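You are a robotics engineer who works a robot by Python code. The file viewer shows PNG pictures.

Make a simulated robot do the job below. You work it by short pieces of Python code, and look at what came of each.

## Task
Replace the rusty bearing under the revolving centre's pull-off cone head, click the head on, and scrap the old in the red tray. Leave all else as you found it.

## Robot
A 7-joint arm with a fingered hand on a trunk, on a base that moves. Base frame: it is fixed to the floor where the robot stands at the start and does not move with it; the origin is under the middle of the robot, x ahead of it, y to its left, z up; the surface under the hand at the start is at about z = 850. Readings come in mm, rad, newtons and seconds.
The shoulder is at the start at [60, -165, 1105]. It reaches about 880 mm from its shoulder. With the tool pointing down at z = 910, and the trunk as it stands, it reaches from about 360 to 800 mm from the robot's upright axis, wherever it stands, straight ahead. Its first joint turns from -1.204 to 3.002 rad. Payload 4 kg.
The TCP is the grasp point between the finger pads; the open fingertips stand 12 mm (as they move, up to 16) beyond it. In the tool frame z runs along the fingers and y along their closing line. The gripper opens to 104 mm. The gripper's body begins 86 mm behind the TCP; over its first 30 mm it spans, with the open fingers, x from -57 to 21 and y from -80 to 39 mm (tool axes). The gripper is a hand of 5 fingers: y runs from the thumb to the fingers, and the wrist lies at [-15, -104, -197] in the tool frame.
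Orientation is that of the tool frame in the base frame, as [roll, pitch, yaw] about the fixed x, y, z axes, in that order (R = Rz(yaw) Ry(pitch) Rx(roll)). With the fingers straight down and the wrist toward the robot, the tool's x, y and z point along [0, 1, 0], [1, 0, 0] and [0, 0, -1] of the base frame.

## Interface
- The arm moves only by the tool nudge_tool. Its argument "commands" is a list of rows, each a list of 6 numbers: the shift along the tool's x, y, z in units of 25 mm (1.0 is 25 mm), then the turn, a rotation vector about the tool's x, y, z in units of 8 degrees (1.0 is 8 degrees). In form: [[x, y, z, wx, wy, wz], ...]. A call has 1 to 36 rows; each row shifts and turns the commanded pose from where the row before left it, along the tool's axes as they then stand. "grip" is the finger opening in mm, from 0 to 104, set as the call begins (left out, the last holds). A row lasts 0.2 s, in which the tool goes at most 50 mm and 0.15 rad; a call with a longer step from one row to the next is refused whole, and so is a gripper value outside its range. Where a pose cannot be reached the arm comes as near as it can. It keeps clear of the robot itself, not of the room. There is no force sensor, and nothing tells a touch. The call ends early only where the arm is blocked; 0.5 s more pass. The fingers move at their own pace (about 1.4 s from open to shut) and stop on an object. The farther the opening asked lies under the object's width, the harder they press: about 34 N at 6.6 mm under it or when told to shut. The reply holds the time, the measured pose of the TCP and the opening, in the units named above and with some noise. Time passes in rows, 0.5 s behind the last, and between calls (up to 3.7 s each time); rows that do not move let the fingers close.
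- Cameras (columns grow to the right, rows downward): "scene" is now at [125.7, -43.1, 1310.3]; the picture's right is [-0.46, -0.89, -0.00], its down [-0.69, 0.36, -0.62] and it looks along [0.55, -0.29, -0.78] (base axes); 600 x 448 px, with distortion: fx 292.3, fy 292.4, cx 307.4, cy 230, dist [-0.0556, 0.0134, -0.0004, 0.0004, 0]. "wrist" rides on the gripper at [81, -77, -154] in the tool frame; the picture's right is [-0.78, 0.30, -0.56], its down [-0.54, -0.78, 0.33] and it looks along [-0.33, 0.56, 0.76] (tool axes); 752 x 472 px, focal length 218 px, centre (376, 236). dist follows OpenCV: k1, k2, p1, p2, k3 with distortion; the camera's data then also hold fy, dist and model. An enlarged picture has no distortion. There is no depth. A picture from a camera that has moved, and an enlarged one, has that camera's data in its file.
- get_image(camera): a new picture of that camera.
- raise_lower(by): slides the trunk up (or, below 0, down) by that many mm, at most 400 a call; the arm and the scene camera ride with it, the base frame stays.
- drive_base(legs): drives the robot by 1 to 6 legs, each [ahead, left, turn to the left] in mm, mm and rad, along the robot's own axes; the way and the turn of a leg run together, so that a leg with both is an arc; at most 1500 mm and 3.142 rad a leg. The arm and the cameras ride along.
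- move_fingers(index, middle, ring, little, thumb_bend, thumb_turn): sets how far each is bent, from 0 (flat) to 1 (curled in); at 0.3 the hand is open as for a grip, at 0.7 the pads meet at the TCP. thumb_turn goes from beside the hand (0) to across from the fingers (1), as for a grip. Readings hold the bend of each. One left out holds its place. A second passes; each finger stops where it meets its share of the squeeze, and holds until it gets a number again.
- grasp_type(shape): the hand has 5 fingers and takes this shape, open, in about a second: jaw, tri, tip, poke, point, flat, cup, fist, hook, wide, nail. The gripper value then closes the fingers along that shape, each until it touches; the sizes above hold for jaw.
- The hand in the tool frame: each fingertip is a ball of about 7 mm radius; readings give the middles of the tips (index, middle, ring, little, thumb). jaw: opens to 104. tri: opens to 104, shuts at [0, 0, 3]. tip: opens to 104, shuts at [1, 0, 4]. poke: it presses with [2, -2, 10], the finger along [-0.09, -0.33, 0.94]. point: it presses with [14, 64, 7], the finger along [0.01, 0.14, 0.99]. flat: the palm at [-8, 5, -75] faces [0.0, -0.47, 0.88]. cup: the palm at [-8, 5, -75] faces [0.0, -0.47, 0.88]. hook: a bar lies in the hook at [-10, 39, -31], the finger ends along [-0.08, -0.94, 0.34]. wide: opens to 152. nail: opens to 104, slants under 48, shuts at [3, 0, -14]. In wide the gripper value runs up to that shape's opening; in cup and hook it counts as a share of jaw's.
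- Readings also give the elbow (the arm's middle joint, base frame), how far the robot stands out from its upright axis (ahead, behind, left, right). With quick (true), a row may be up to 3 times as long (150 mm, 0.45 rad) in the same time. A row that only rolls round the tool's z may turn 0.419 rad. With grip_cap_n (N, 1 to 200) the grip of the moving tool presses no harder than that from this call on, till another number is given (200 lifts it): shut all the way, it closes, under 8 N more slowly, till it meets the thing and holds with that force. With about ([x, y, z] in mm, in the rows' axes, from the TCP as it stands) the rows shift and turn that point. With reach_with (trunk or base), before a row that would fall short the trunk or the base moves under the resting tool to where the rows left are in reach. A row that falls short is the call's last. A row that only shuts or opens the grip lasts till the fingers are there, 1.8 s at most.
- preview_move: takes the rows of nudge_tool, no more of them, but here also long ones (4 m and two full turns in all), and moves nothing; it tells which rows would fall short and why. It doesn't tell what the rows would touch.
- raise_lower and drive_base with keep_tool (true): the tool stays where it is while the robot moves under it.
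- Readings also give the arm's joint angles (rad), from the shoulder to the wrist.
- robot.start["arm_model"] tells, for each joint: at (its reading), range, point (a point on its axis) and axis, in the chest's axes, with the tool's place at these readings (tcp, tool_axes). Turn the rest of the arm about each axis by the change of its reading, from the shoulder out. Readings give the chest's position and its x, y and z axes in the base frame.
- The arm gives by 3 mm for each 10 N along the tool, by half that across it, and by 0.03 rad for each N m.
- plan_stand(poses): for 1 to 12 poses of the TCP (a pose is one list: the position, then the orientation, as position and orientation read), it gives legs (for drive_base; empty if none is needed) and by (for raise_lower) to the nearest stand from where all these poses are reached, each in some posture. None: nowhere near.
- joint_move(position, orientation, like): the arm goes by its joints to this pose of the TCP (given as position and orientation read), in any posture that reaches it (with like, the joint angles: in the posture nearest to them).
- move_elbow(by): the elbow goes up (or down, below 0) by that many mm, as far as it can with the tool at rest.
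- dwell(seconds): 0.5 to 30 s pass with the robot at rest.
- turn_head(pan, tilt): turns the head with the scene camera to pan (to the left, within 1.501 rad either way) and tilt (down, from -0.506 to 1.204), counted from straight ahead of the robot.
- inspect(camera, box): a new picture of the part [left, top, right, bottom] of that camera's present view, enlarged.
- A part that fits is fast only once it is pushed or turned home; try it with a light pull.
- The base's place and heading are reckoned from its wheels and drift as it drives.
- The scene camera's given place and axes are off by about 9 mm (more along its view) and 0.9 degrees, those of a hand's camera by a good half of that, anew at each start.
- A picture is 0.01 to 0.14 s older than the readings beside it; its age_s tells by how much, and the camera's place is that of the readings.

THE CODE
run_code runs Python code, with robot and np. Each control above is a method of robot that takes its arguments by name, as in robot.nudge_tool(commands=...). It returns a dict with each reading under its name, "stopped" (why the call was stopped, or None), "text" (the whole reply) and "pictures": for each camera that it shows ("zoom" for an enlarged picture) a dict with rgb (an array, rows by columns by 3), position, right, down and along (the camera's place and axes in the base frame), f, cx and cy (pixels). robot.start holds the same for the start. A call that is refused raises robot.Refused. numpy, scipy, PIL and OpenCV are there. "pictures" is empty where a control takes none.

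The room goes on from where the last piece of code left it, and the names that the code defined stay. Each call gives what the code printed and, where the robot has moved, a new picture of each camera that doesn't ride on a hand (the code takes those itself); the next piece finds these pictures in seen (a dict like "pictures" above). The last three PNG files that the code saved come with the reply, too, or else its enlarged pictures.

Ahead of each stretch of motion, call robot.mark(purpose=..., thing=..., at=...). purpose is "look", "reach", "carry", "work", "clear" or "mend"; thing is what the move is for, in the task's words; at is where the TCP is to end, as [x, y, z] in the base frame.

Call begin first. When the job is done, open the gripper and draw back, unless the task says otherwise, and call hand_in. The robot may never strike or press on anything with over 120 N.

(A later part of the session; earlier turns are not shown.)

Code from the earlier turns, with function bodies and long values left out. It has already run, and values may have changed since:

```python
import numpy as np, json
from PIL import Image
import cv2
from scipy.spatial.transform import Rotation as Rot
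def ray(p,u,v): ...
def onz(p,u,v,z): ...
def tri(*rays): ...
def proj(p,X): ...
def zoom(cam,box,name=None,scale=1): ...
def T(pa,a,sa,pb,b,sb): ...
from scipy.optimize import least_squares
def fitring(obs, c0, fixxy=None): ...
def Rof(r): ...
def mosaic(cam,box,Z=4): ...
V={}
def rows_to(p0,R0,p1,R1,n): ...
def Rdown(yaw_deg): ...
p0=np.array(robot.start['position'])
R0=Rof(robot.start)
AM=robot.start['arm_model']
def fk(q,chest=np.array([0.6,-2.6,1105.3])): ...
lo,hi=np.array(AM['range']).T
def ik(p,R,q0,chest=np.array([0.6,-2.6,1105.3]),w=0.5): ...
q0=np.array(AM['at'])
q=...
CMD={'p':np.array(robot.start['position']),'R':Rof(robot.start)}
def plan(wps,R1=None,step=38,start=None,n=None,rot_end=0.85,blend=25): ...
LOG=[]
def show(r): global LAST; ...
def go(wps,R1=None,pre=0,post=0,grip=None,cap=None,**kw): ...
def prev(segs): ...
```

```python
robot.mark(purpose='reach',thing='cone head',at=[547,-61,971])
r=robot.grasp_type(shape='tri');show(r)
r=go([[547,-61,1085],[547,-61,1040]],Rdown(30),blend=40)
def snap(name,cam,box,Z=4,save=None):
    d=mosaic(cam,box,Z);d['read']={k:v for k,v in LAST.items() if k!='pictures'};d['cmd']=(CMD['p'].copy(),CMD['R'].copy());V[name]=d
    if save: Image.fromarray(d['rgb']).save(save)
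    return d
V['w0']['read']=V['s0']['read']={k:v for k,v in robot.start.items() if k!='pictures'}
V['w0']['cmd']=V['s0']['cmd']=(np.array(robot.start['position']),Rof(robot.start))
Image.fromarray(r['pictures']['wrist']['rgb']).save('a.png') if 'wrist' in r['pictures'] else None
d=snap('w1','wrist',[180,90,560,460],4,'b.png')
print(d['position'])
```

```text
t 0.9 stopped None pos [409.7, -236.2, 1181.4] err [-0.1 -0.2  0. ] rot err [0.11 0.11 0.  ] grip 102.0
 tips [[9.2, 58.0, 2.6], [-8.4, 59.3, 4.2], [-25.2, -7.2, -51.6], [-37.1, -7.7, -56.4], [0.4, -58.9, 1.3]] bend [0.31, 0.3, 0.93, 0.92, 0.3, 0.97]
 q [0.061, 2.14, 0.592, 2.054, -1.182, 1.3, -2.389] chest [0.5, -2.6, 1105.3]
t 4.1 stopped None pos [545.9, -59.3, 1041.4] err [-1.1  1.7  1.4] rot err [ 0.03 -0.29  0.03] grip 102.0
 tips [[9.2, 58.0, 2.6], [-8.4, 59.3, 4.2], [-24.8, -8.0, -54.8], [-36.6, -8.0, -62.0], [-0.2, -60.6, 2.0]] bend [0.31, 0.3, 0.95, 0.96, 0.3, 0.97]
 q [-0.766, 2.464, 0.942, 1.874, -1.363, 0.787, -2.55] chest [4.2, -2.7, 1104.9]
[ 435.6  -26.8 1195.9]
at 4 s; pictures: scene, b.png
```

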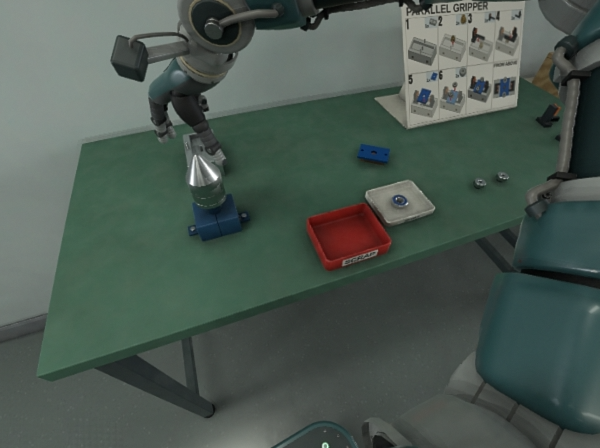

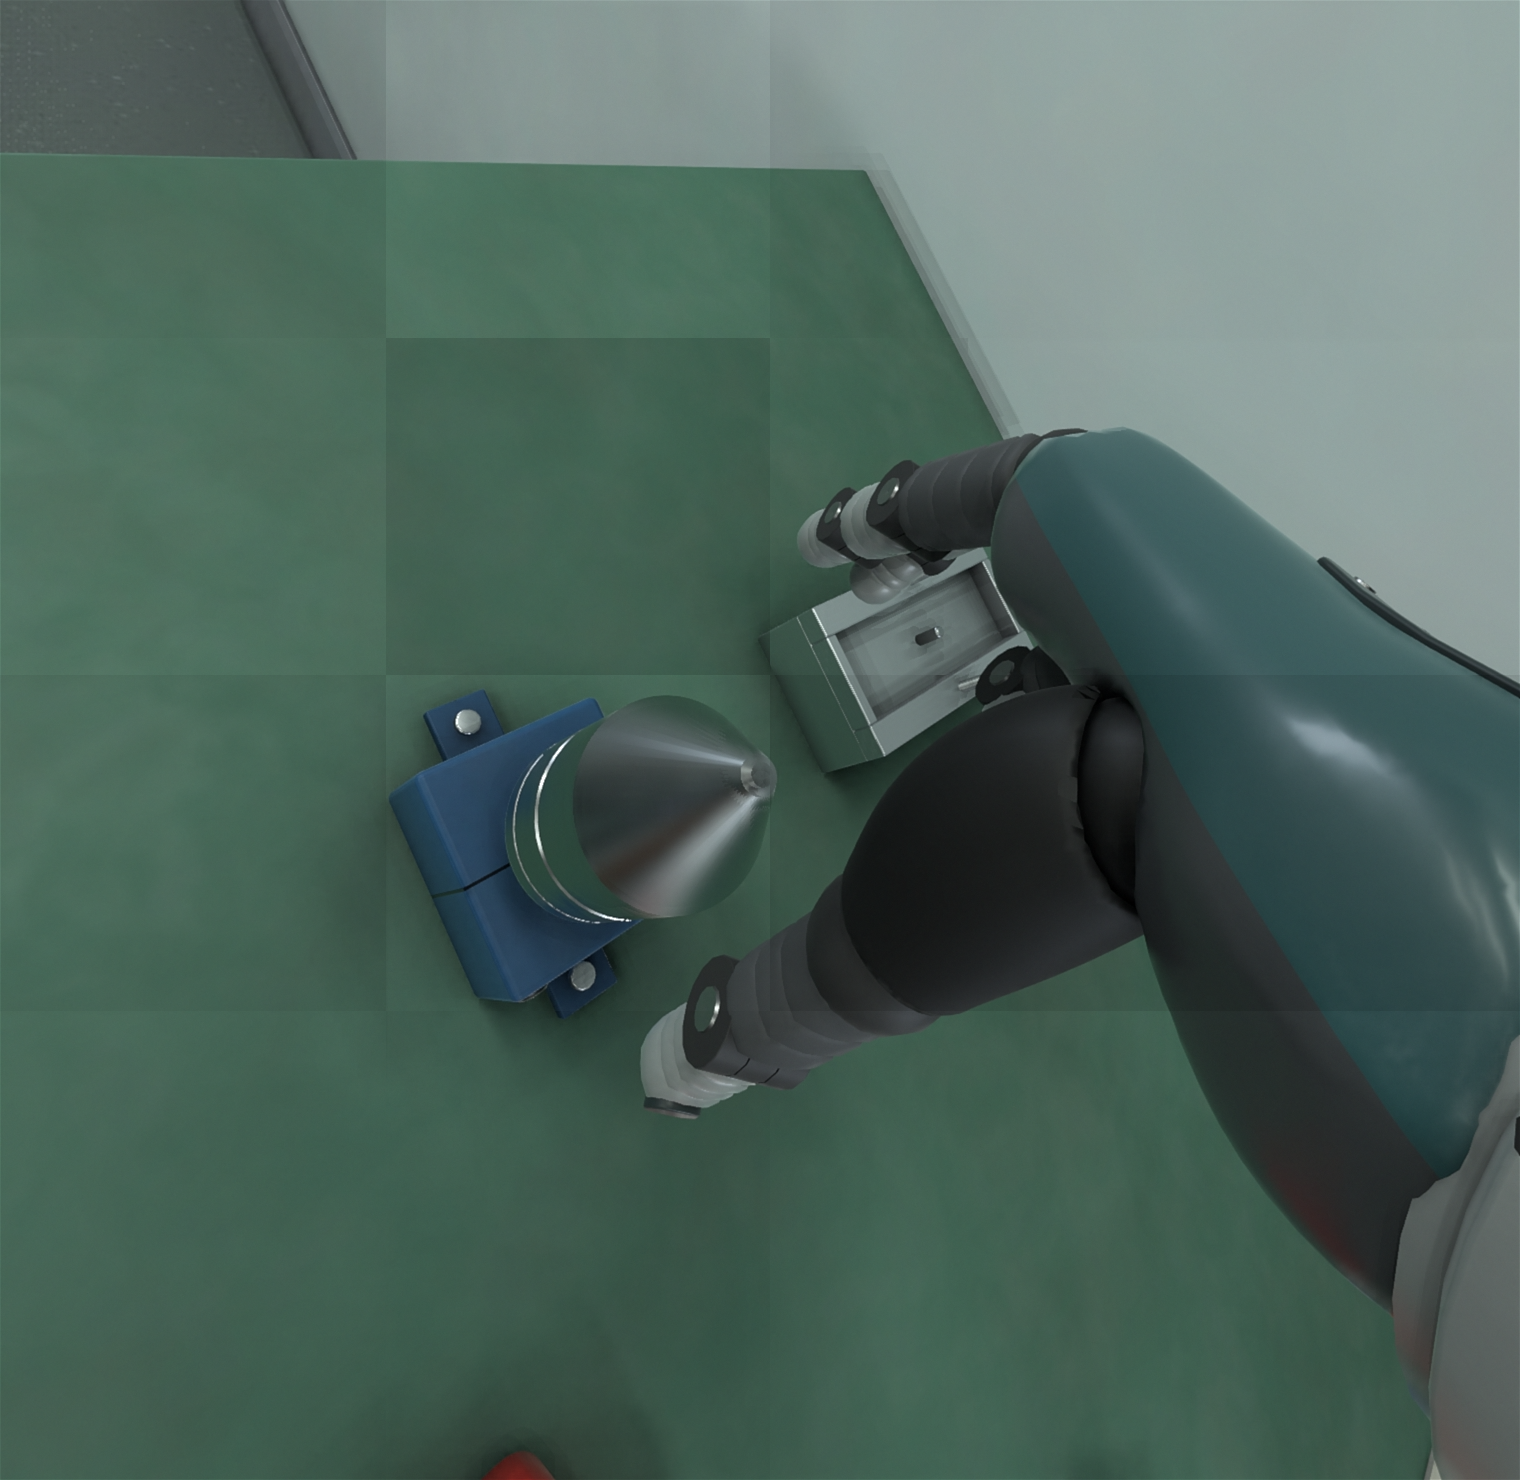

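```python
def toolcam(d):
    R=Rof(d['read']);t=np.array(d['read']['position'])
    c=dict(d);c['position']=R.T@(d['position']-t)
    for k in('right','down','along'):c[k]=R.T@d[k]
    return c
for n in('w0','w1'):
    c=toolcam(V[n]);print(n,c['position'],*[np.array2string(c[k],precision=4) for k in('right','down','along')])
def crop(d,cx,cy,half,scale,name=None,marks=None,circles=None,lines=None):
    hx,hy=(half,half) if np.isscalar(half) else half
    x0,y0=int(cx-hx),int(cy-hy)
    M=np.array([[scale,0,-x0*scale],[0,scale,-y0*scale]],float)
    im=cv2.warpAffine(d['rgb'],M,(int(2*hx*scale),int(2*hy*scale)),flags=cv2.INTER_CUBIC)
    f=lambda P:((np.atleast_2d(P)-[x0,y0])*scale*16).astype(np.int32)
    for m in (marks if marks is not None else []): cv2.circle(im,tuple(int(v) for v in f(m)[0]),32,(255,0,0),-1,cv2.LINE_AA,4)
    for m,rr in circles or []: cv2.circle(im,tuple(int(v) for v in f(m)[0]),int(rr*scale*16),(255,0,0),1,cv2.LINE_AA,4)
    for L in lines or []:
        for q in f(L): cv2.circle(im,(int(q[0]),int(q[1])),14,(255,0,255),-1,cv2.LINE_AA,4)
    if name: Image.fromarray(im).save(name)
    out=dict(d);out.update(rgb=im,f=d['f']*scale,cx=(d['cx']-x0)*scale,cy=(d['cy']-y0)*scale)
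    return out
c=toolcam(V['w1']);tips=np.array(LAST['fingertips'])
circ=[(proj(c,t)[0],7*c['f']/((t-c['position'])@c['along'])) for t in tips]
crop(V['w1'],850,790,(270,370),2,'a.png',circles=circ)
s=snap('s1','scene',[110,20,290,250],5)
R=Rof(LAST);t=np.array(LAST['position'])
circ=[(proj(s,R@x+t)[0],7*s['f']/((R@x+t-s['position'])@s['along'])) for x in tips]
crop(s,450,575,(450,575),1.3,'b.png',circles=circ)
o,dd=ray(c,1002,672);print('ring joint',o+dd*(-17-o[0])/dd[0])
print(s['position'],s['along'])
```

```text
w0 [  81.77  -79.94 -154.69] [-0.7762  0.2958 -0.5569] [-0.5347 -0.7768  0.3328] [-0.3342  0.556   0.761 ]
w1 [  83.03  -78.51 -155.03] [-0.7764  0.2951 -0.5568] [-0.5339 -0.7775  0.3324] [-0.3349  0.5554  0.7612]
ring joint [-17.    15.92 -42.64]
[ 127.4  -42.  1310.7] [ 0.55 -0.29 -0.78]
at 4 s; pictures: a.png, b.png
```

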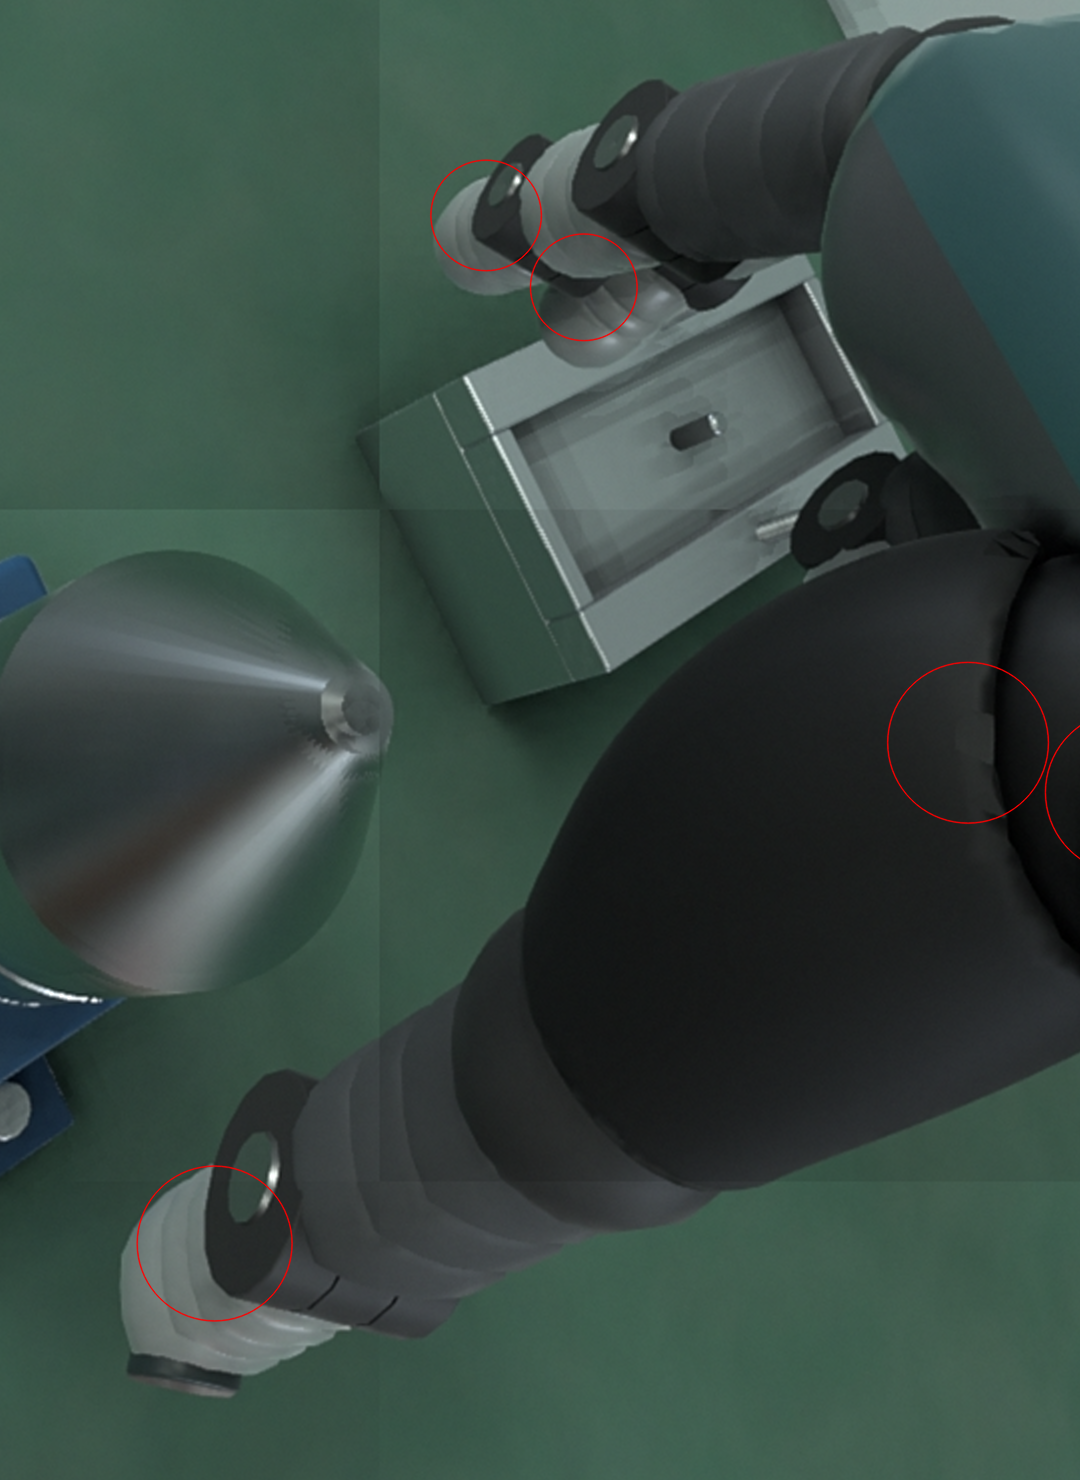

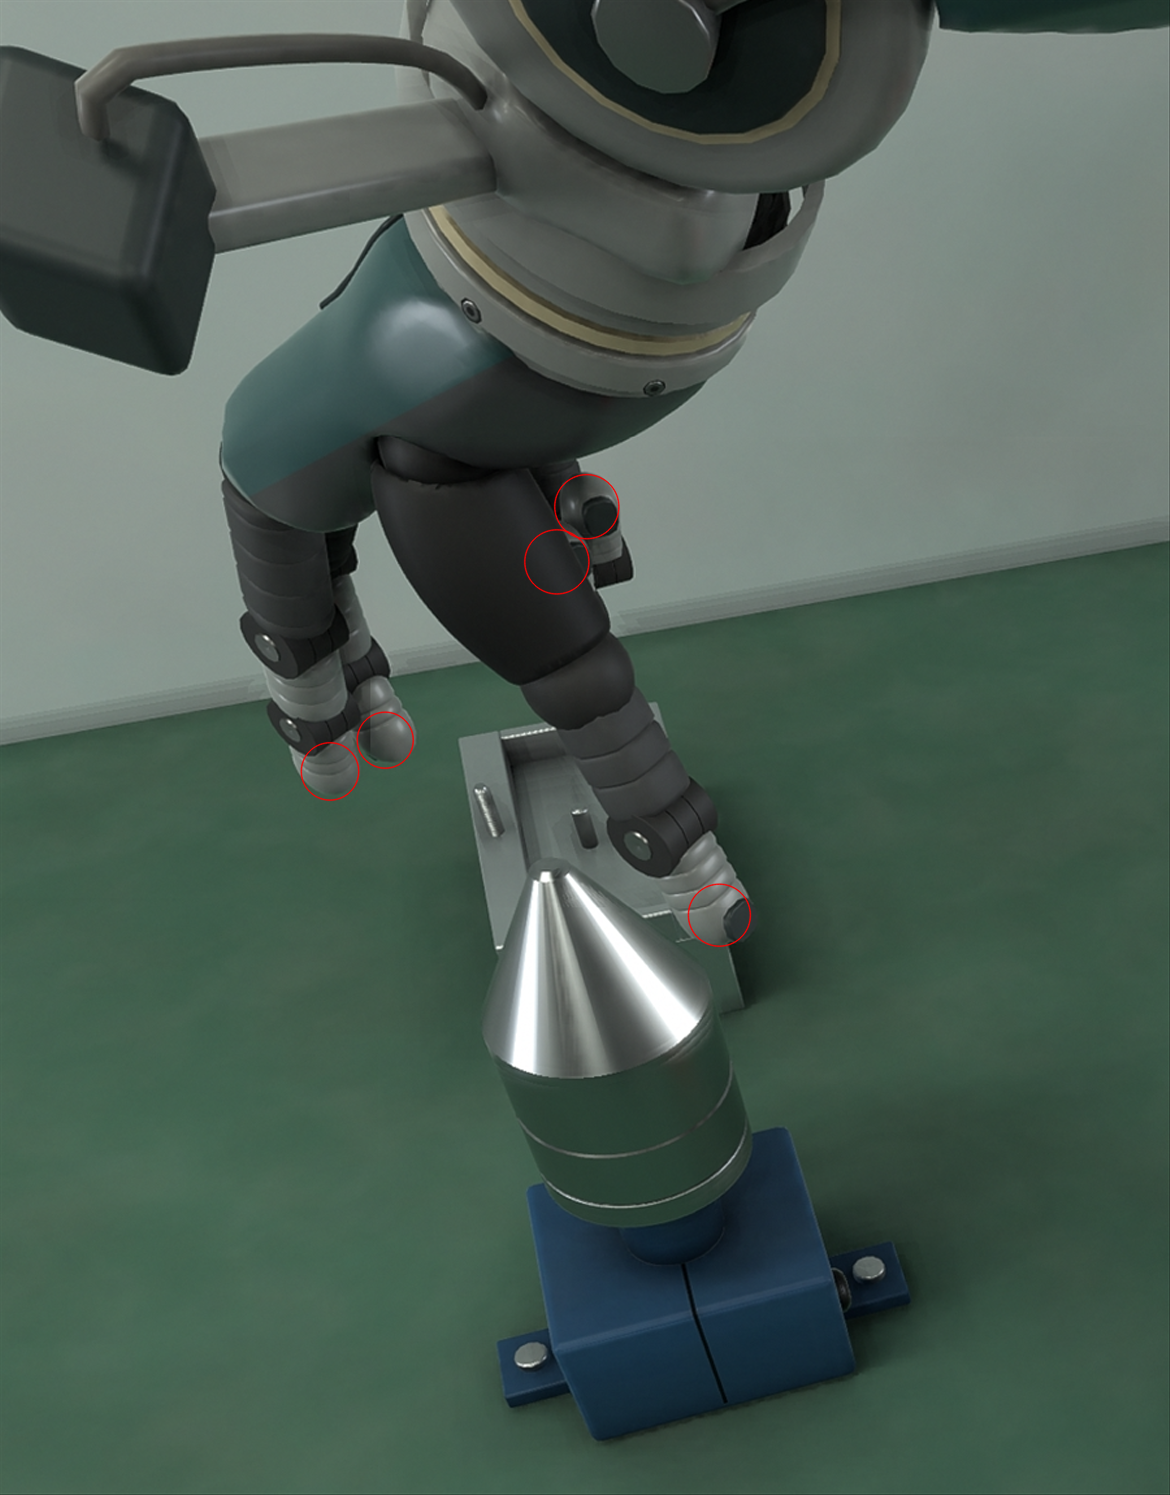

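```python
print(LAST['text'])
OBS={'w0':{'tip':(543,527),'boltR':(589,779),'slitB':(451,762),'slitT':(455,727),'pin':(764,474),'tcorner':(556,72),'hNR':(750,572),'hNL':(648,485),'hbNR':(732,611),'hbNL':(631,529),'tabLf':(413,624),'tabLn':(375,651),'tabRf':(616,778),'tabRn':(592,806)},
'w1':{'tip':(760,776),'boltL':(468,721),'boltR':(583,976),'slitB':(433,896),'slitT':(465,889),'pin':(938,633),'tcorner':(865,170),'hNR':(885,755),'hNL':(813,609),'hbNR':(826,773),'hbNL':(759,639),'tabLf':(485,690),'tabLn':(425,713),'tabRf':(617,983),'tabRn':(565,1017)}}
def sheet(view,pts,name,half=20,sc=6,cols=5,gain=1.4):
    ims=[]
    for k,(u,v) in pts.items():
        M=np.array([[sc,0,(half-u)*sc],[0,sc,(half-v)*sc]],float)
        im=cv2.warpAffine(V[view]['rgb'],M,(2*half*sc,2*half*sc),flags=cv2.INTER_CUBIC)
        im=np.clip(im*gain,0,255).astype(np.uint8).copy();c=half*sc
        for a,b in(((c-16,c),(c-5,c)),((c+5,c),(c+16,c)),((c,c-16),(c,c-5)),((c,c+5),(c,c+16))):cv2.line(im,a,b,(255,0,0),1)
        cv2.putText(im,k,(3,14),0,0.5,(255,255,0),1);im[-1]=0;im[:,-1]=0;ims.append(im)
    while len(ims)%cols:ims.append(np.zeros_like(ims[0]))
    Image.fromarray(np.vstack([np.hstack(ims[i:i+cols]) for i in range(0,len(ims),cols)])).save(name)
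sheet('w0',OBS['w0'],'a.png');sheet('w1',OBS['w1'],'b.png')
X0={k:tri(ray(V['w0'],*OBS['w0'][k]),ray(V['w1'],*OBS['w1'][k])) for k in OBS['w0']}
for k,v in X0.items():print(k,v[0],round(v[1][0],2))
```

```text
time_s: 4.1
position: [545.9, -59.3, 1041.4]
orientation: [3.137, 0.002, 2.095]
grip_width: 102.0
shape: tri
bend: [0.31, 0.3, 0.95, 0.96, 0.3, 0.97]
fingertips: [[9.2, 58.0, 2.6], [-8.4, 59.3, 4.2], [-24.8, -8.0, -54.8], [-36.6, -8.0, -62.0], [-0.2, -60.6, 2.0]]
joint angles: [-0.766, 2.464, 0.942, 1.874, -1.363, 0.787, -2.55]
elbow: [259.3, -363.9, 1295.9]
joints allow a turn about the tool's z of: [0.873, -0.175]
trunk travel left (down, up): [-600.0, 310.0]
robot x, y, heading: [-2.1, 0.9, 0.001]
stands out: [621.0, 240.0, 240.0, 447.0]
chest position: [4.2, -2.7, 1104.9]
chest axes: [[1.0, 0.0, -0.0024], [0.0, 1.0, 0.0024], [0.0024, -0.0024, 1.0]]
head pan, tilt: [-0.482, 0.894]
tip [ 544.78  -63.9  1025.37] 0.49
boltR [ 540.22 -115.84  857.6 ] 0.34
slitB [513.05 -59.49 851.67] 0.12
slitT [512.25 -59.47 895.15] 0.04
pin [756.5  -92.68 902.7 ] 0.31
tcorner [997.52 186.52 855.05] 1.35
hNR [ 688.02 -120.38  899.4 ] 0.35
hNL [700.12 -48.26 895.68] 0.61
hbNR [ 692.01 -122.14  850.47] 0.41
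hbNL [697.08 -48.37 854.38] 0.22
tabLf [567.5   -4.09 852.98] 0.52
tabLn [544.19  -0.63 851.56] 0.1
tabRf [ 549.07 -126.46  857.59] 0.7
tabRn [ 529.27 -124.57  852.44] 0.27
at 4 s; pictures: a.png, b.png
```

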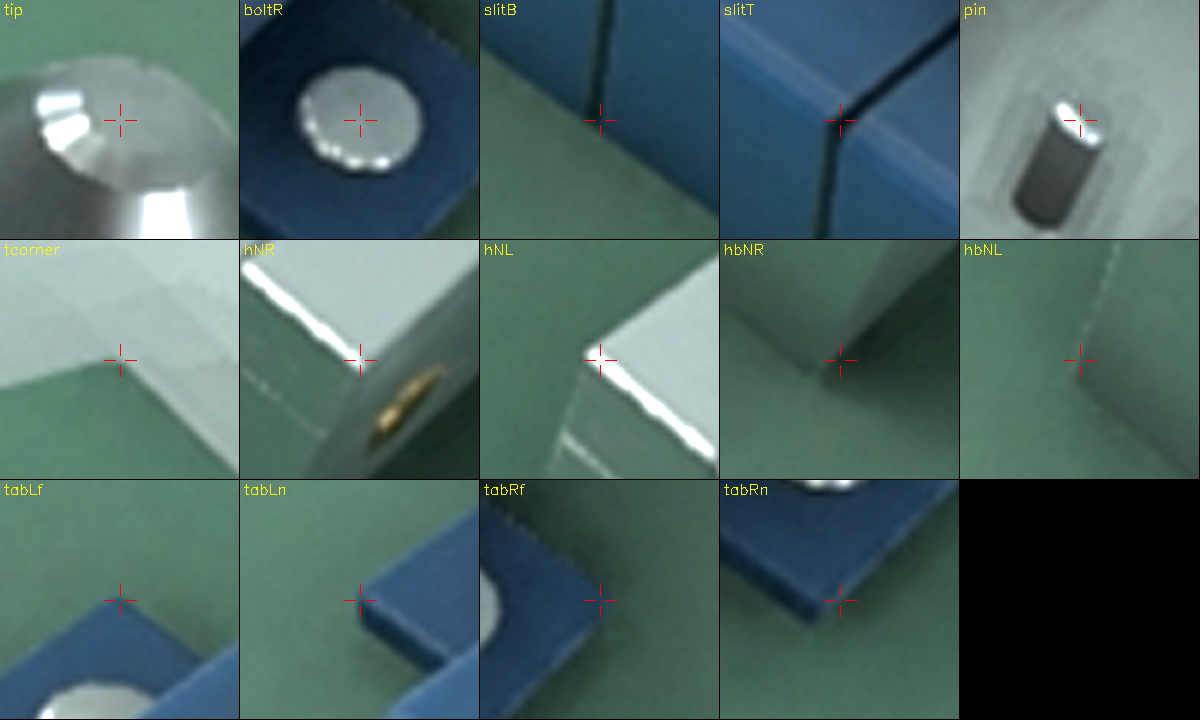

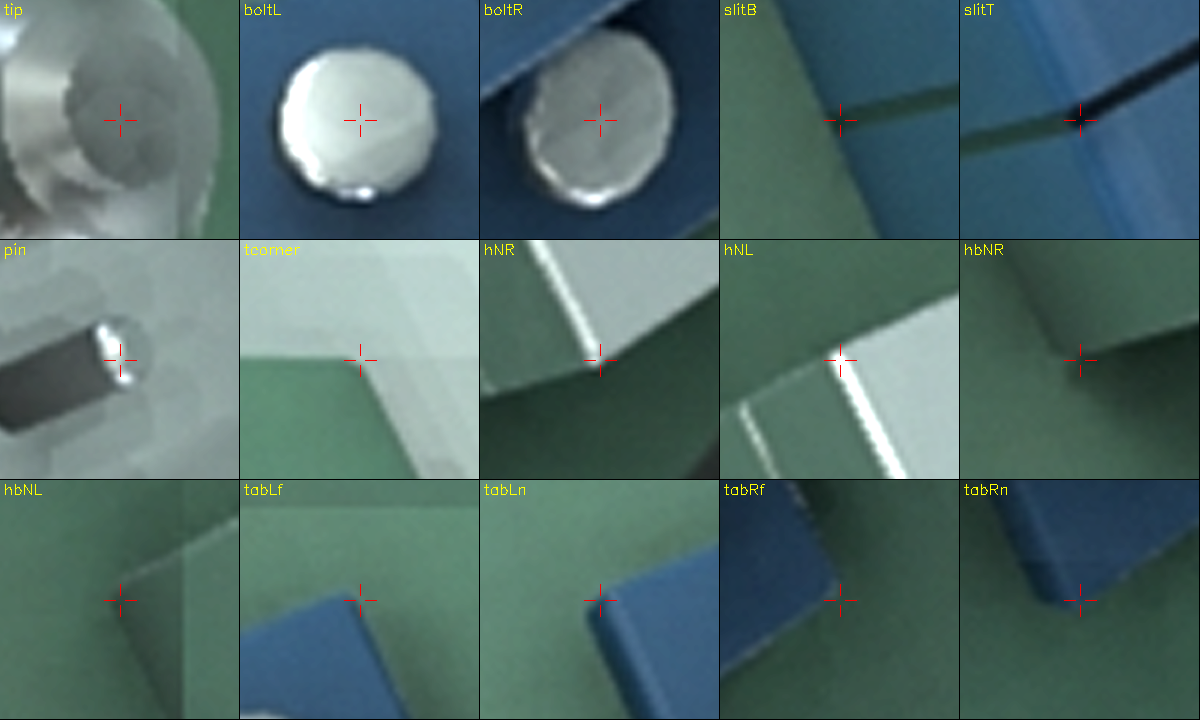

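```python
def adj(v,k,dx,dy):OBS[v][k]=(OBS[v][k][0]+dx/6,OBS[v][k][1]+dy/6)
for k,(dx,dy) in dict(tip=(10,-18),boltR=(2,-4),slitB=(-6,5),slitT=(-4,3),pin=(3,-3),tcorner=(0,-2),hNR=(2,3),hNL=(-8,-7),tabLf=(-2,-6),tabLn=(0,-2),tabRf=(0,5),tabRn=(-20,3)).items():adj('w0',k,dx,dy)
for k,(dx,dy) in dict(tip=(3,-4),boltL=(0,-1),boltR=(2,-5),slitB=(-5,0),slitT=(-2,0),pin=(3,-10),tcorner=(0,-2),hNR=(-2,4),hNL=(-3,-5),tabLf=(-8,-9),tabLn=(-2,-2),tabRf=(0,-8),tabRn=(-10,3)).items():adj('w1',k,dx,dy)
for v in('w0','w1'):
    for k in('hbNR','hbNL'):OBS[v].pop(k)
# scene picks from crop b.png (scale 1.3)
OBS['s1']={k:(u/1.3,v/1.3) for k,(u,v) in dict(tip=(549,865),boltL=(531,1355),boltR=(869,1267),slitB=(725,1402),slitT=(694,1315),pin=(580,812),tabLn=(506,1397),tabLf=(497,1341),tabRn=(909,1293),tabRf=(892,1243),hNL=(497,948)).items()}
sheet('s1',OBS['s1'],'a.png',half=15,sc=8)
crop(V['s1'],275,575,60,8,'b.png')
crop(V['w1'],850,555,70,7,'c.png')
```

```text
at 4 s; pictures: a.png, b.png, c.png
```

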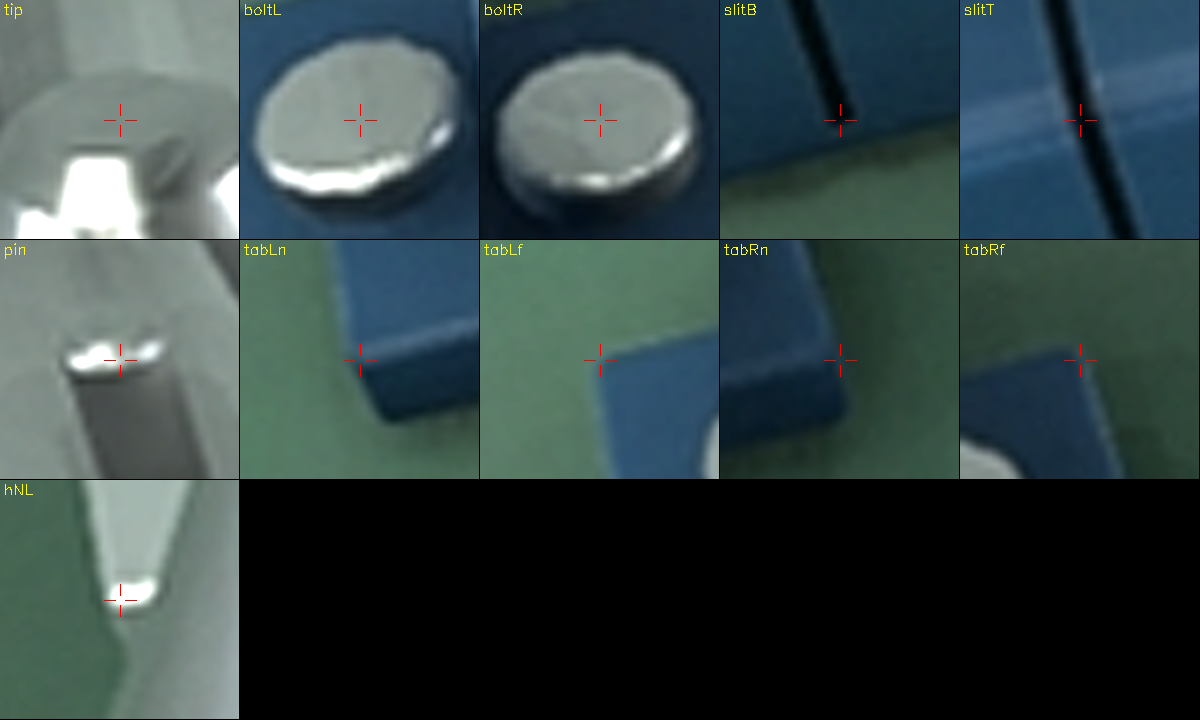

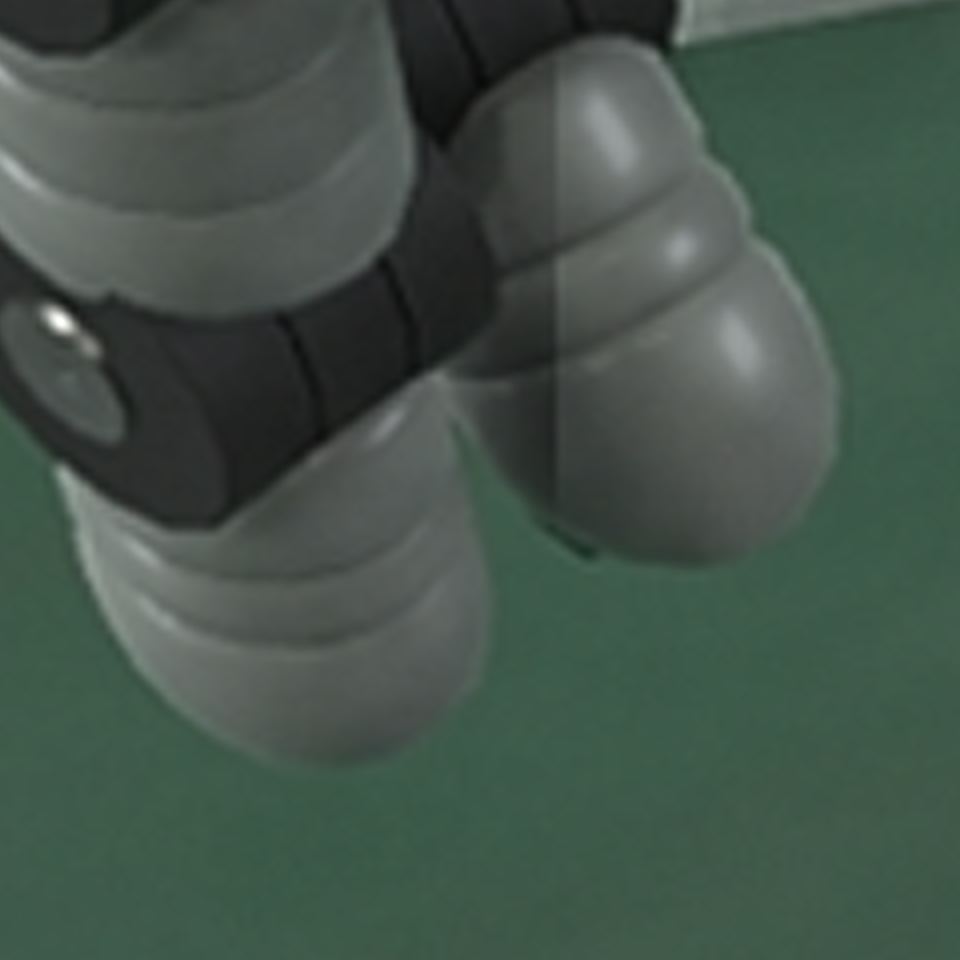

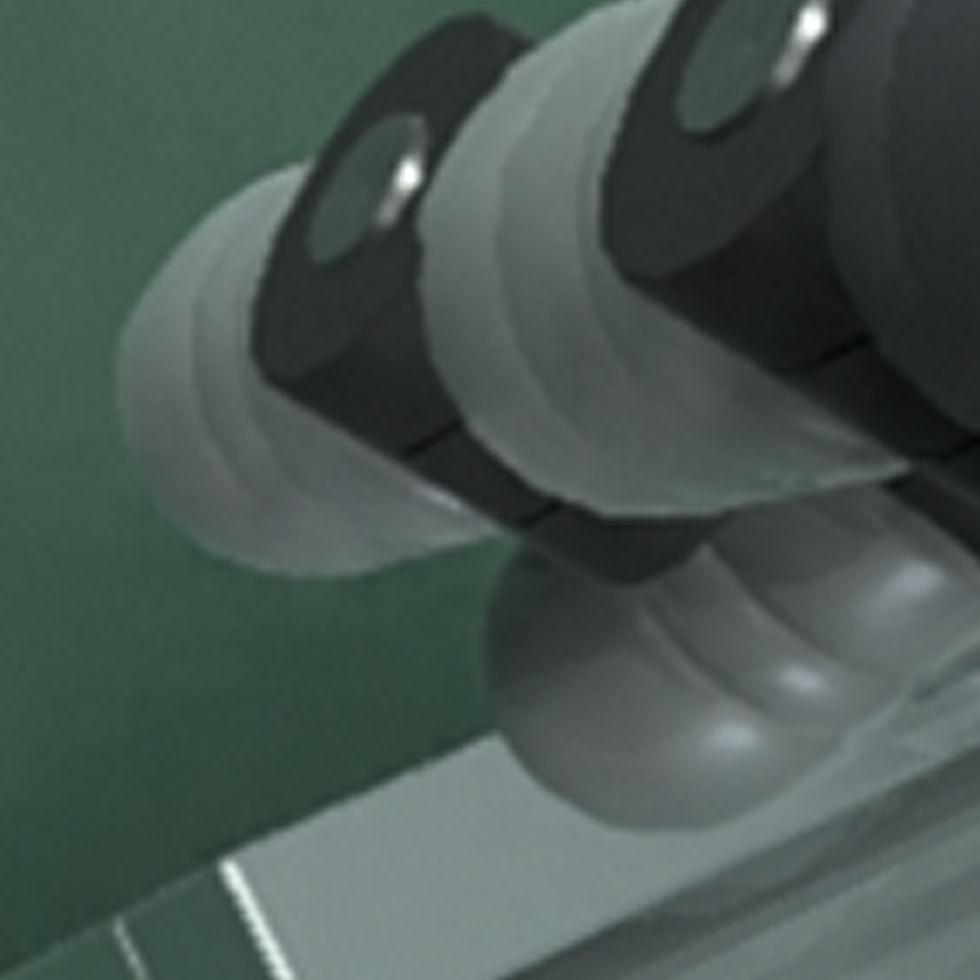

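```python
for k,(dx,dy) in dict(tip=(-10,-2),boltL=(-2,-8),boltR=(-3,-2),slitB=(2,10),slitT=(0,0),pin=(-5,-18),tabLn=(-3,0),tabLf=(-5,0),tabRn=(-5,-3),tabRf=(-3,-14),hNL=(-12,3)).items():
    OBS['s1'][k]=(OBS['s1'][k][0]+dx/8,OBS['s1'][k][1]+dy/8)
FT=[('w1',0,(825,539.7),2),('w1',1,(876,577.1),2),('w1',4,(682.5,1065),6),('s1',0,(253.8,588.8),2.5),('s1',1,(297.8,564),2.5),('s1',4,(717/1.3,910/1.3),5)]
def camR(d):
    M=np.array([d['right'],d['down'],d['along']]).T;u,_,vt=np.linalg.svd(M);return u@vt
MR=Rot.from_matrix([Rof(V[n]['read']).T@camR(V[n]) for n in('w0','w1')]).mean().as_matrix()
M0=np.array([81,-77,-154.])
def toolpose(d):
    if d['cam']=='wrist': return np.array(d['read']['position']),camR(d)@MR.T
    return np.array(d['read']['position']),Rof(d['read'])
def calcam(d,cal,e=np.zeros(6)):
    o=dict(d)
    if d['cam']=='wrist':
        t,R=toolpose(d);t=t+e[:3];R=Rot.from_rotvec(e[3:]).as_matrix()@R
        pos=t+R@(M0+cal[:3]);Rc=R@MR@Rot.from_rotvec(cal[3:6]).as_matrix();o['tp']=(t,R)
    else:
        pos=d['position']+cal[6:9]+e[:3];Rc=Rot.from_rotvec(e[3:]).as_matrix()@camR(d)@Rot.from_rotvec(cal[9:12]).as_matrix();o['tp']=toolpose(d)
    o['position']=pos;o['right'],o['down'],o['along']=Rc.T
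    return o
def BA(sp=0.4,sr=0.001,verbose=True):
    global CAL,LM,EV
    views=list(OBS);names=sorted({k for v in views for k in OBS[v] if sum(k in OBS[w] for w in views)>1})
    x0=np.r_[np.zeros(12+6*len(views)),np.ravel([tri(*[ray(V[v],*OBS[v][k]) for v in views if k in OBS[v]])[0] for k in names])]
    def res(x,rep=False):
        cal=x[:12];E=x[12:12+6*len(views)].reshape(-1,6);L=dict(zip(names,x[12+6*len(views):].reshape(-1,3)))
        out=[cal[:3]/4,cal[3:6]/0.007,cal[6:9]/7,cal[9:]/0.012,(E[:,:3]/sp).ravel(),(E[:,3:]/sr).ravel()]
        C={v:calcam(V[v],cal,e) for v,e in zip(views,E)}
        for v in views:
            ks=[k for k in OBS[v] if k in L];r=proj(C[v],[L[k] for k in ks])-np.array([OBS[v][k] for k in ks]);out.append(r.ravel()/0.8)
            if rep:print(v,'rms',r.std().round(2),{k:q.round(1).tolist() for k,q in zip(ks,r) if np.abs(q).max()>1.2})
        for v,i,uv,sg in FT:
            t,R=C[v]['tp'];r=proj(C[v],t+R@np.array(V[v]['read']['fingertips'][i]))[0]-uv;out.append(r/sg)
            if rep:print(' ft',v,i,r)
        return np.concatenate(out)
    s=least_squares(res,x0,x_scale='jac',loss='soft_l1',f_scale=2);x=s.x
    cov=np.linalg.inv(s.jac.T@s.jac);sd=np.sqrt(np.diag(cov))
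    CAL=x[:12];EV=dict(zip(views,x[12:12+6*len(views)].reshape(-1,6)));LM=dict(zip(names,x[12+6*len(views):].reshape(-1,3)))
    if verbose:
        res(x,True);print('wrist',CAL[:3],np.degrees(CAL[3:6]),'sd',sd[:3],np.degrees(sd[3:6]));print('scene',CAL[6:9],np.degrees(CAL[9:]))
        for v in views:print(v,EV[v][:3],np.degrees(EV[v][3:]))
        for k,s_ in zip(names,sd[12+6*len(views):].reshape(-1,3)):print(k,LM[k],s_)
BA()
def C(v): return calcam(V[v],CAL,EV.get(v,np.zeros(6)))
def ring(c,z,r,n=90,R=None):
    a=np.linspace(0,2*np.pi,n,endpoint=False);return np.c_[c[0]+r*np.cos(a),c[1]+r*np.sin(a),np.full(n,z)]
ax=LM['tip'][:2]
crop(V['w1'],640,810,160,3,'a.png',lines=[proj(C('w1'),ring(ax,z,29)) for z in(984,957,938)])
```

```text
w0 rms 0.5 {'tabRf': [1.5, -1.0]}
w1 rms 0.33 {}
s1 rms 0.24 {}
 ft w1 0 [0.61 0.57]
 ft w1 1 [-0.88 -0.66]
 ft w1 4 [0.95 2.4 ]
 ft s1 0 [-0.4  -0.67]
 ft s1 1 [-1.46  0.51]
 ft s1 4 [2.57 2.14]
wrist [ 1.67  2.74 -0.71] [ 0.07 -0.49 -0.2 ] sd [0.9  0.97 1.12] [0.23 0.16 0.15]
scene [ 1.68  1.54 -1.  ] [ 0.15  0.3  -0.52]
w0 [-0.1  -0.1  -0.14] [-0.01 -0.02  0.02]
w1 [0.09 0.21 0.16] [ 0.    0.02 -0.01]
s1 [ 0.01  0.01 -0.  ] [-0.  0.  0.]
boltL [554.65  -8.52 860.27] [1.64 0.66 2.11]
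boltR [ 541.86 -111.57  860.17] [1.69 0.68 2.06]
hNL [699.29 -43.03 897.88] [2.28 0.76 2.06]
hNR [ 688.93 -115.71  899.49] [2.3  0.79 2.24]
pin [759.23 -87.36 901.18] [2.74 0.88 2.24]
slitB [513.78 -55.68 854.97] [1.54 0.65 2.11]
slitT [513.79 -55.85 896.4 ] [1.42 0.57 1.87]
tabLf [567.42  -0.27 857.1 ] [1.68 0.68 2.12]
tabLn [543.67   2.21 857.67] [1.59 0.68 2.12]
tabRf [ 551.48 -122.38  857.62] [1.77 0.73 2.13]
tabRn [ 529.3  -119.52  856.5 ] [1.67 0.7  2.1 ]
tcorner [1003.1   195.57  849.34] [8.09 4.16 5.55]
tip [ 547.7   -60.51 1026.1 ] [1.29 0.4  1.24]
at 4 s; pictures: a.png
```

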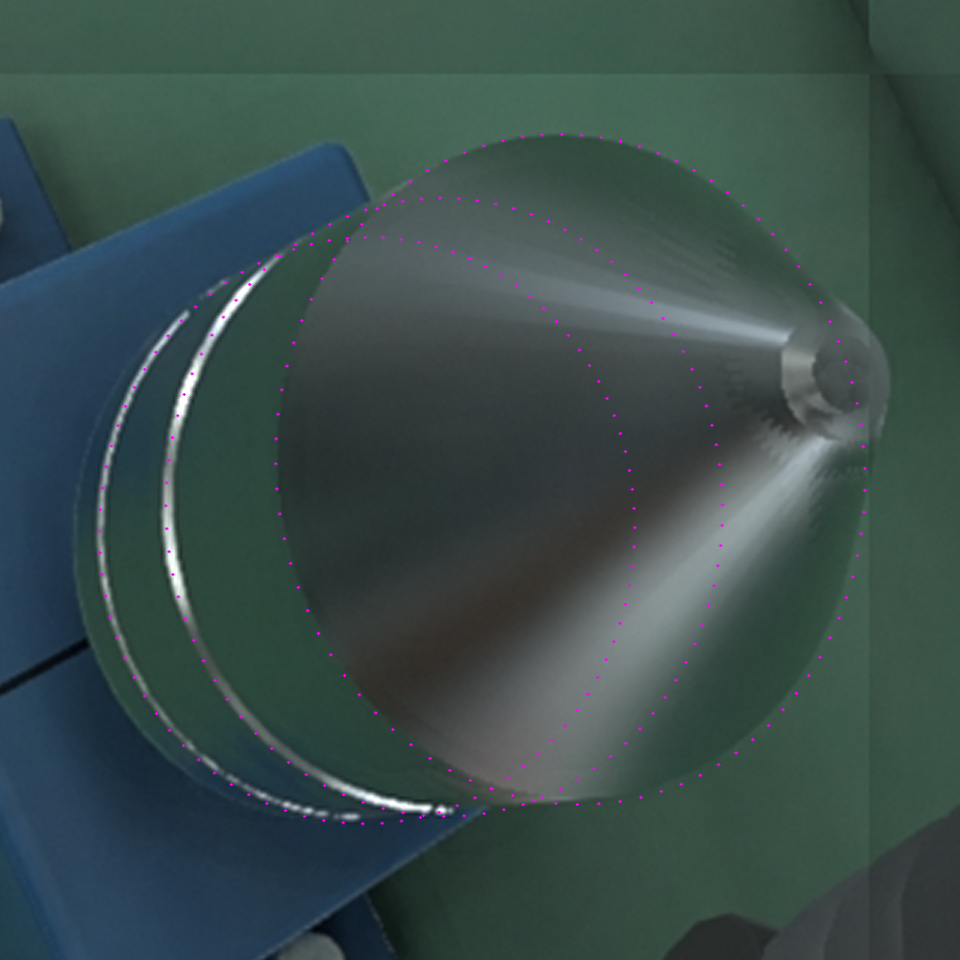

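```python
AX=np.array([547.7,-60.4])
def off(): return np.array(LAST['position'])-CMD['p']
def Rfix(Rt):
    E=Rof(LAST)@CMD['R'].T
    return E.T@Rt
tgt=np.r_[AX,976]-Rdown(30)@np.array([0.3,0,0])
robot.mark(purpose='reach',thing='cone head',at=[float(x) for x in tgt])
r=go([tgt-off()],Rot.from_rotvec(np.radians([0,0.2,0])).as_matrix()@Rdown(30),grip=80,step=25)
d=snap('w2','wrist',[250,150,480,400],5,'a.png')
s=snap('s2','scene',[130,70,290,250],5,'b.png')
```

```text
t 5.6 stopped None pos [546.1, -60.4, 974.0] err [-2.85  1.96 -0.6 ] rot err [ 0.02 -0.23 -0.02] grip 79.9
 tips [[8.6, 47.5, 3.6], [-8.7, 47.8, 4.2], [-25.4, -7.5, -55.0], [-36.7, -7.7, -62.2], [-0.3, -47.9, 2.9]] bend [0.39, 0.39, 0.95, 0.96, 0.4, 0.99]
 q [-0.84, 2.482, 0.841, 1.932, -1.543, 0.649, -2.412] chest [4.3, -2.7, 1104.9]
at 6 s; pictures: scene, a.png, b.png
```

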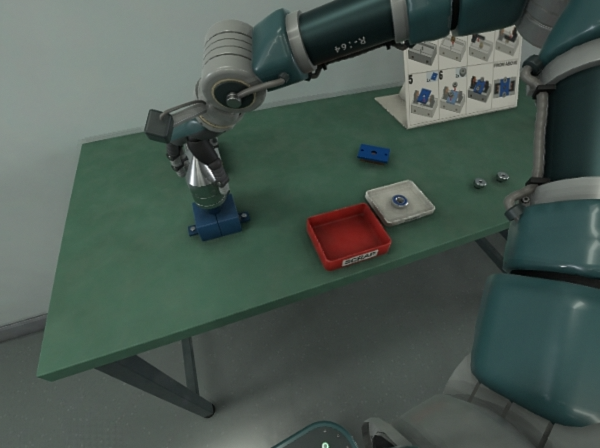

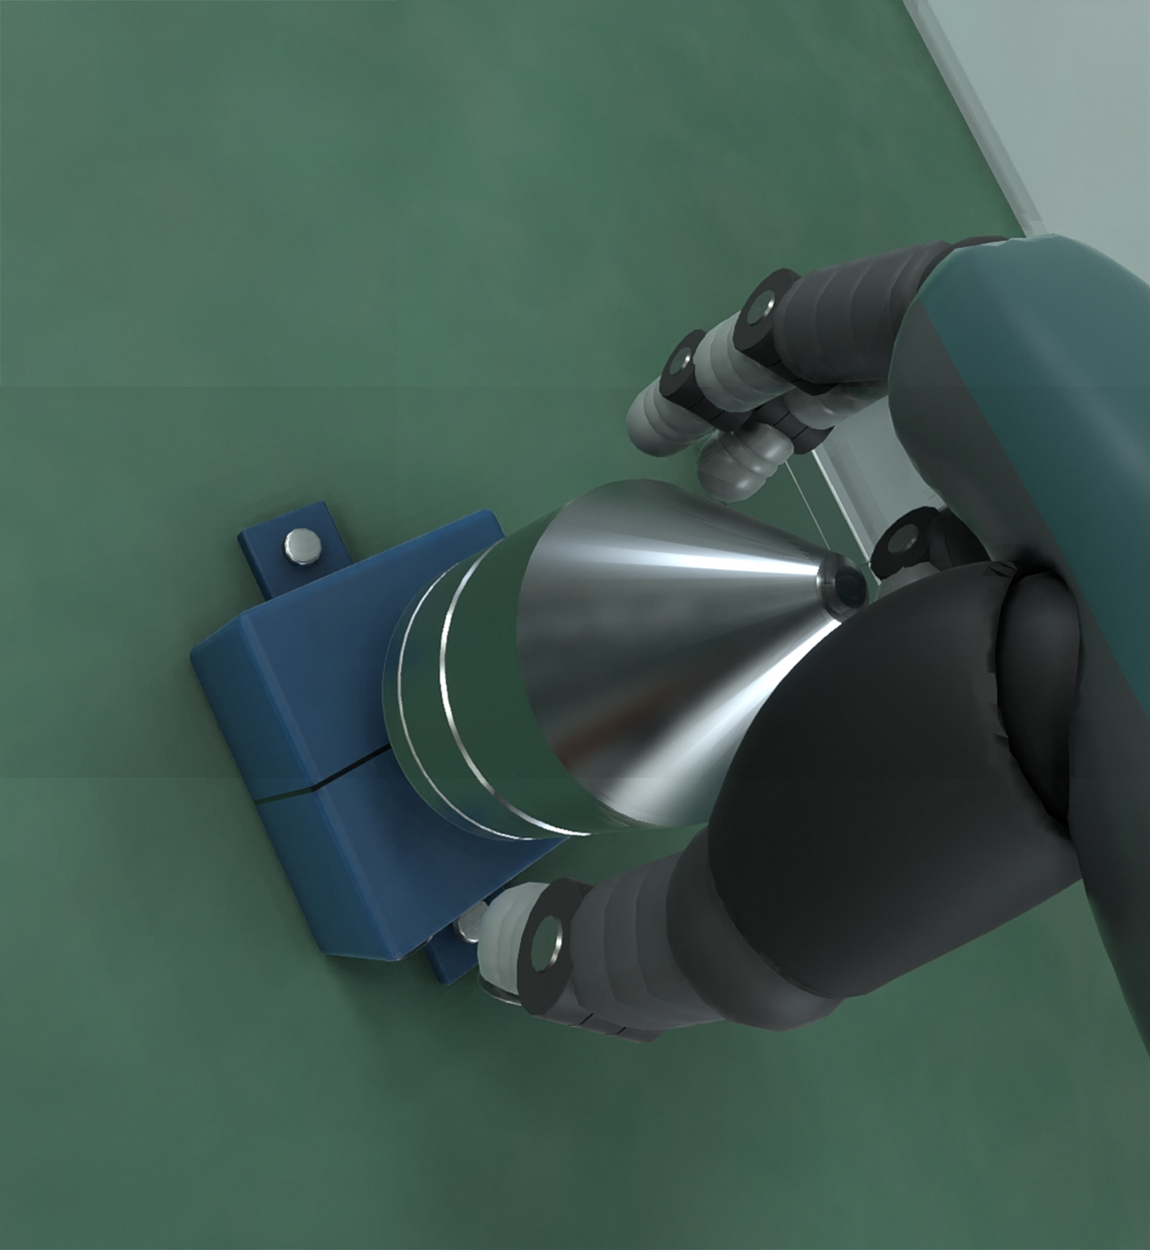

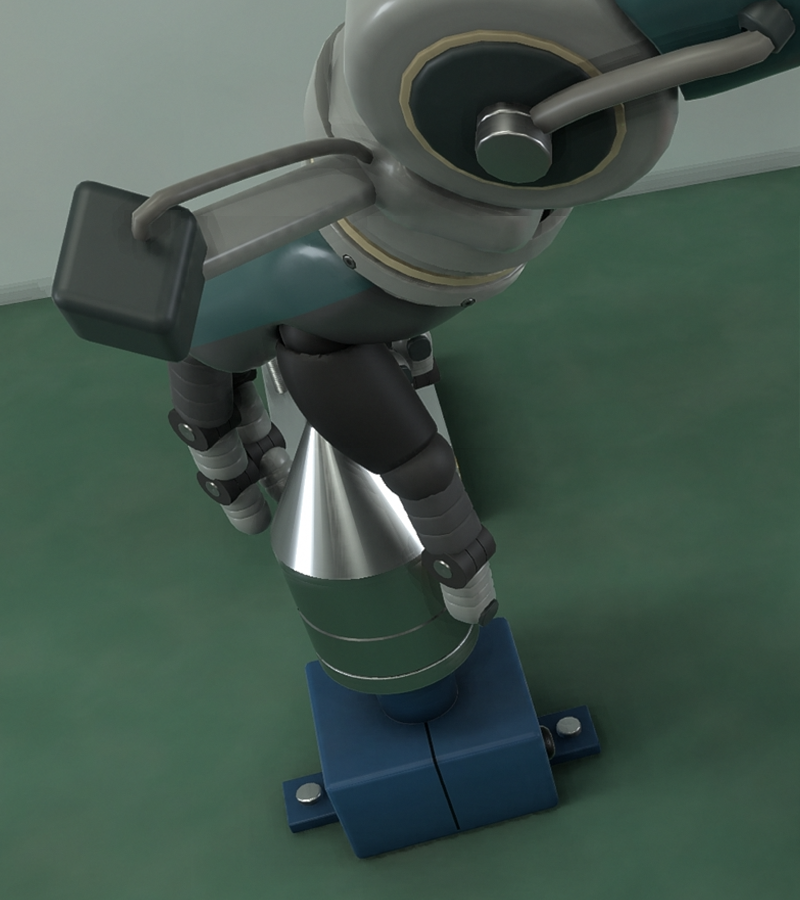

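```python
OBS['w2']={'tip':(850,583),'boltL':(303,546),'slitB':(255,803),'slitT':(314,789),'tabLf':(324,501),'tabLn':(239,535),'tabRn':(447,984)}
sheet('w2',OBS['w2'],'a.png')
crop(V['w2'],695,450,80,6,'b.png')
print(proj(C('w2'),[LM[k] for k in OBS['w2']])-np.array(list(OBS['w2'].values())))
print(toolcam(V['w2'])['position'])
```

```text
[[10.47 -3.28]
 [ 3.53 -6.65]
 [ 3.15 -6.67]
 [ 2.85 -6.6 ]
 [ 2.86 -7.54]
 [ 5.08 -8.98]
 [ 4.94 -5.49]]
[  80.87  -78.06 -154.65]
at 6 s; pictures: a.png, b.png
```

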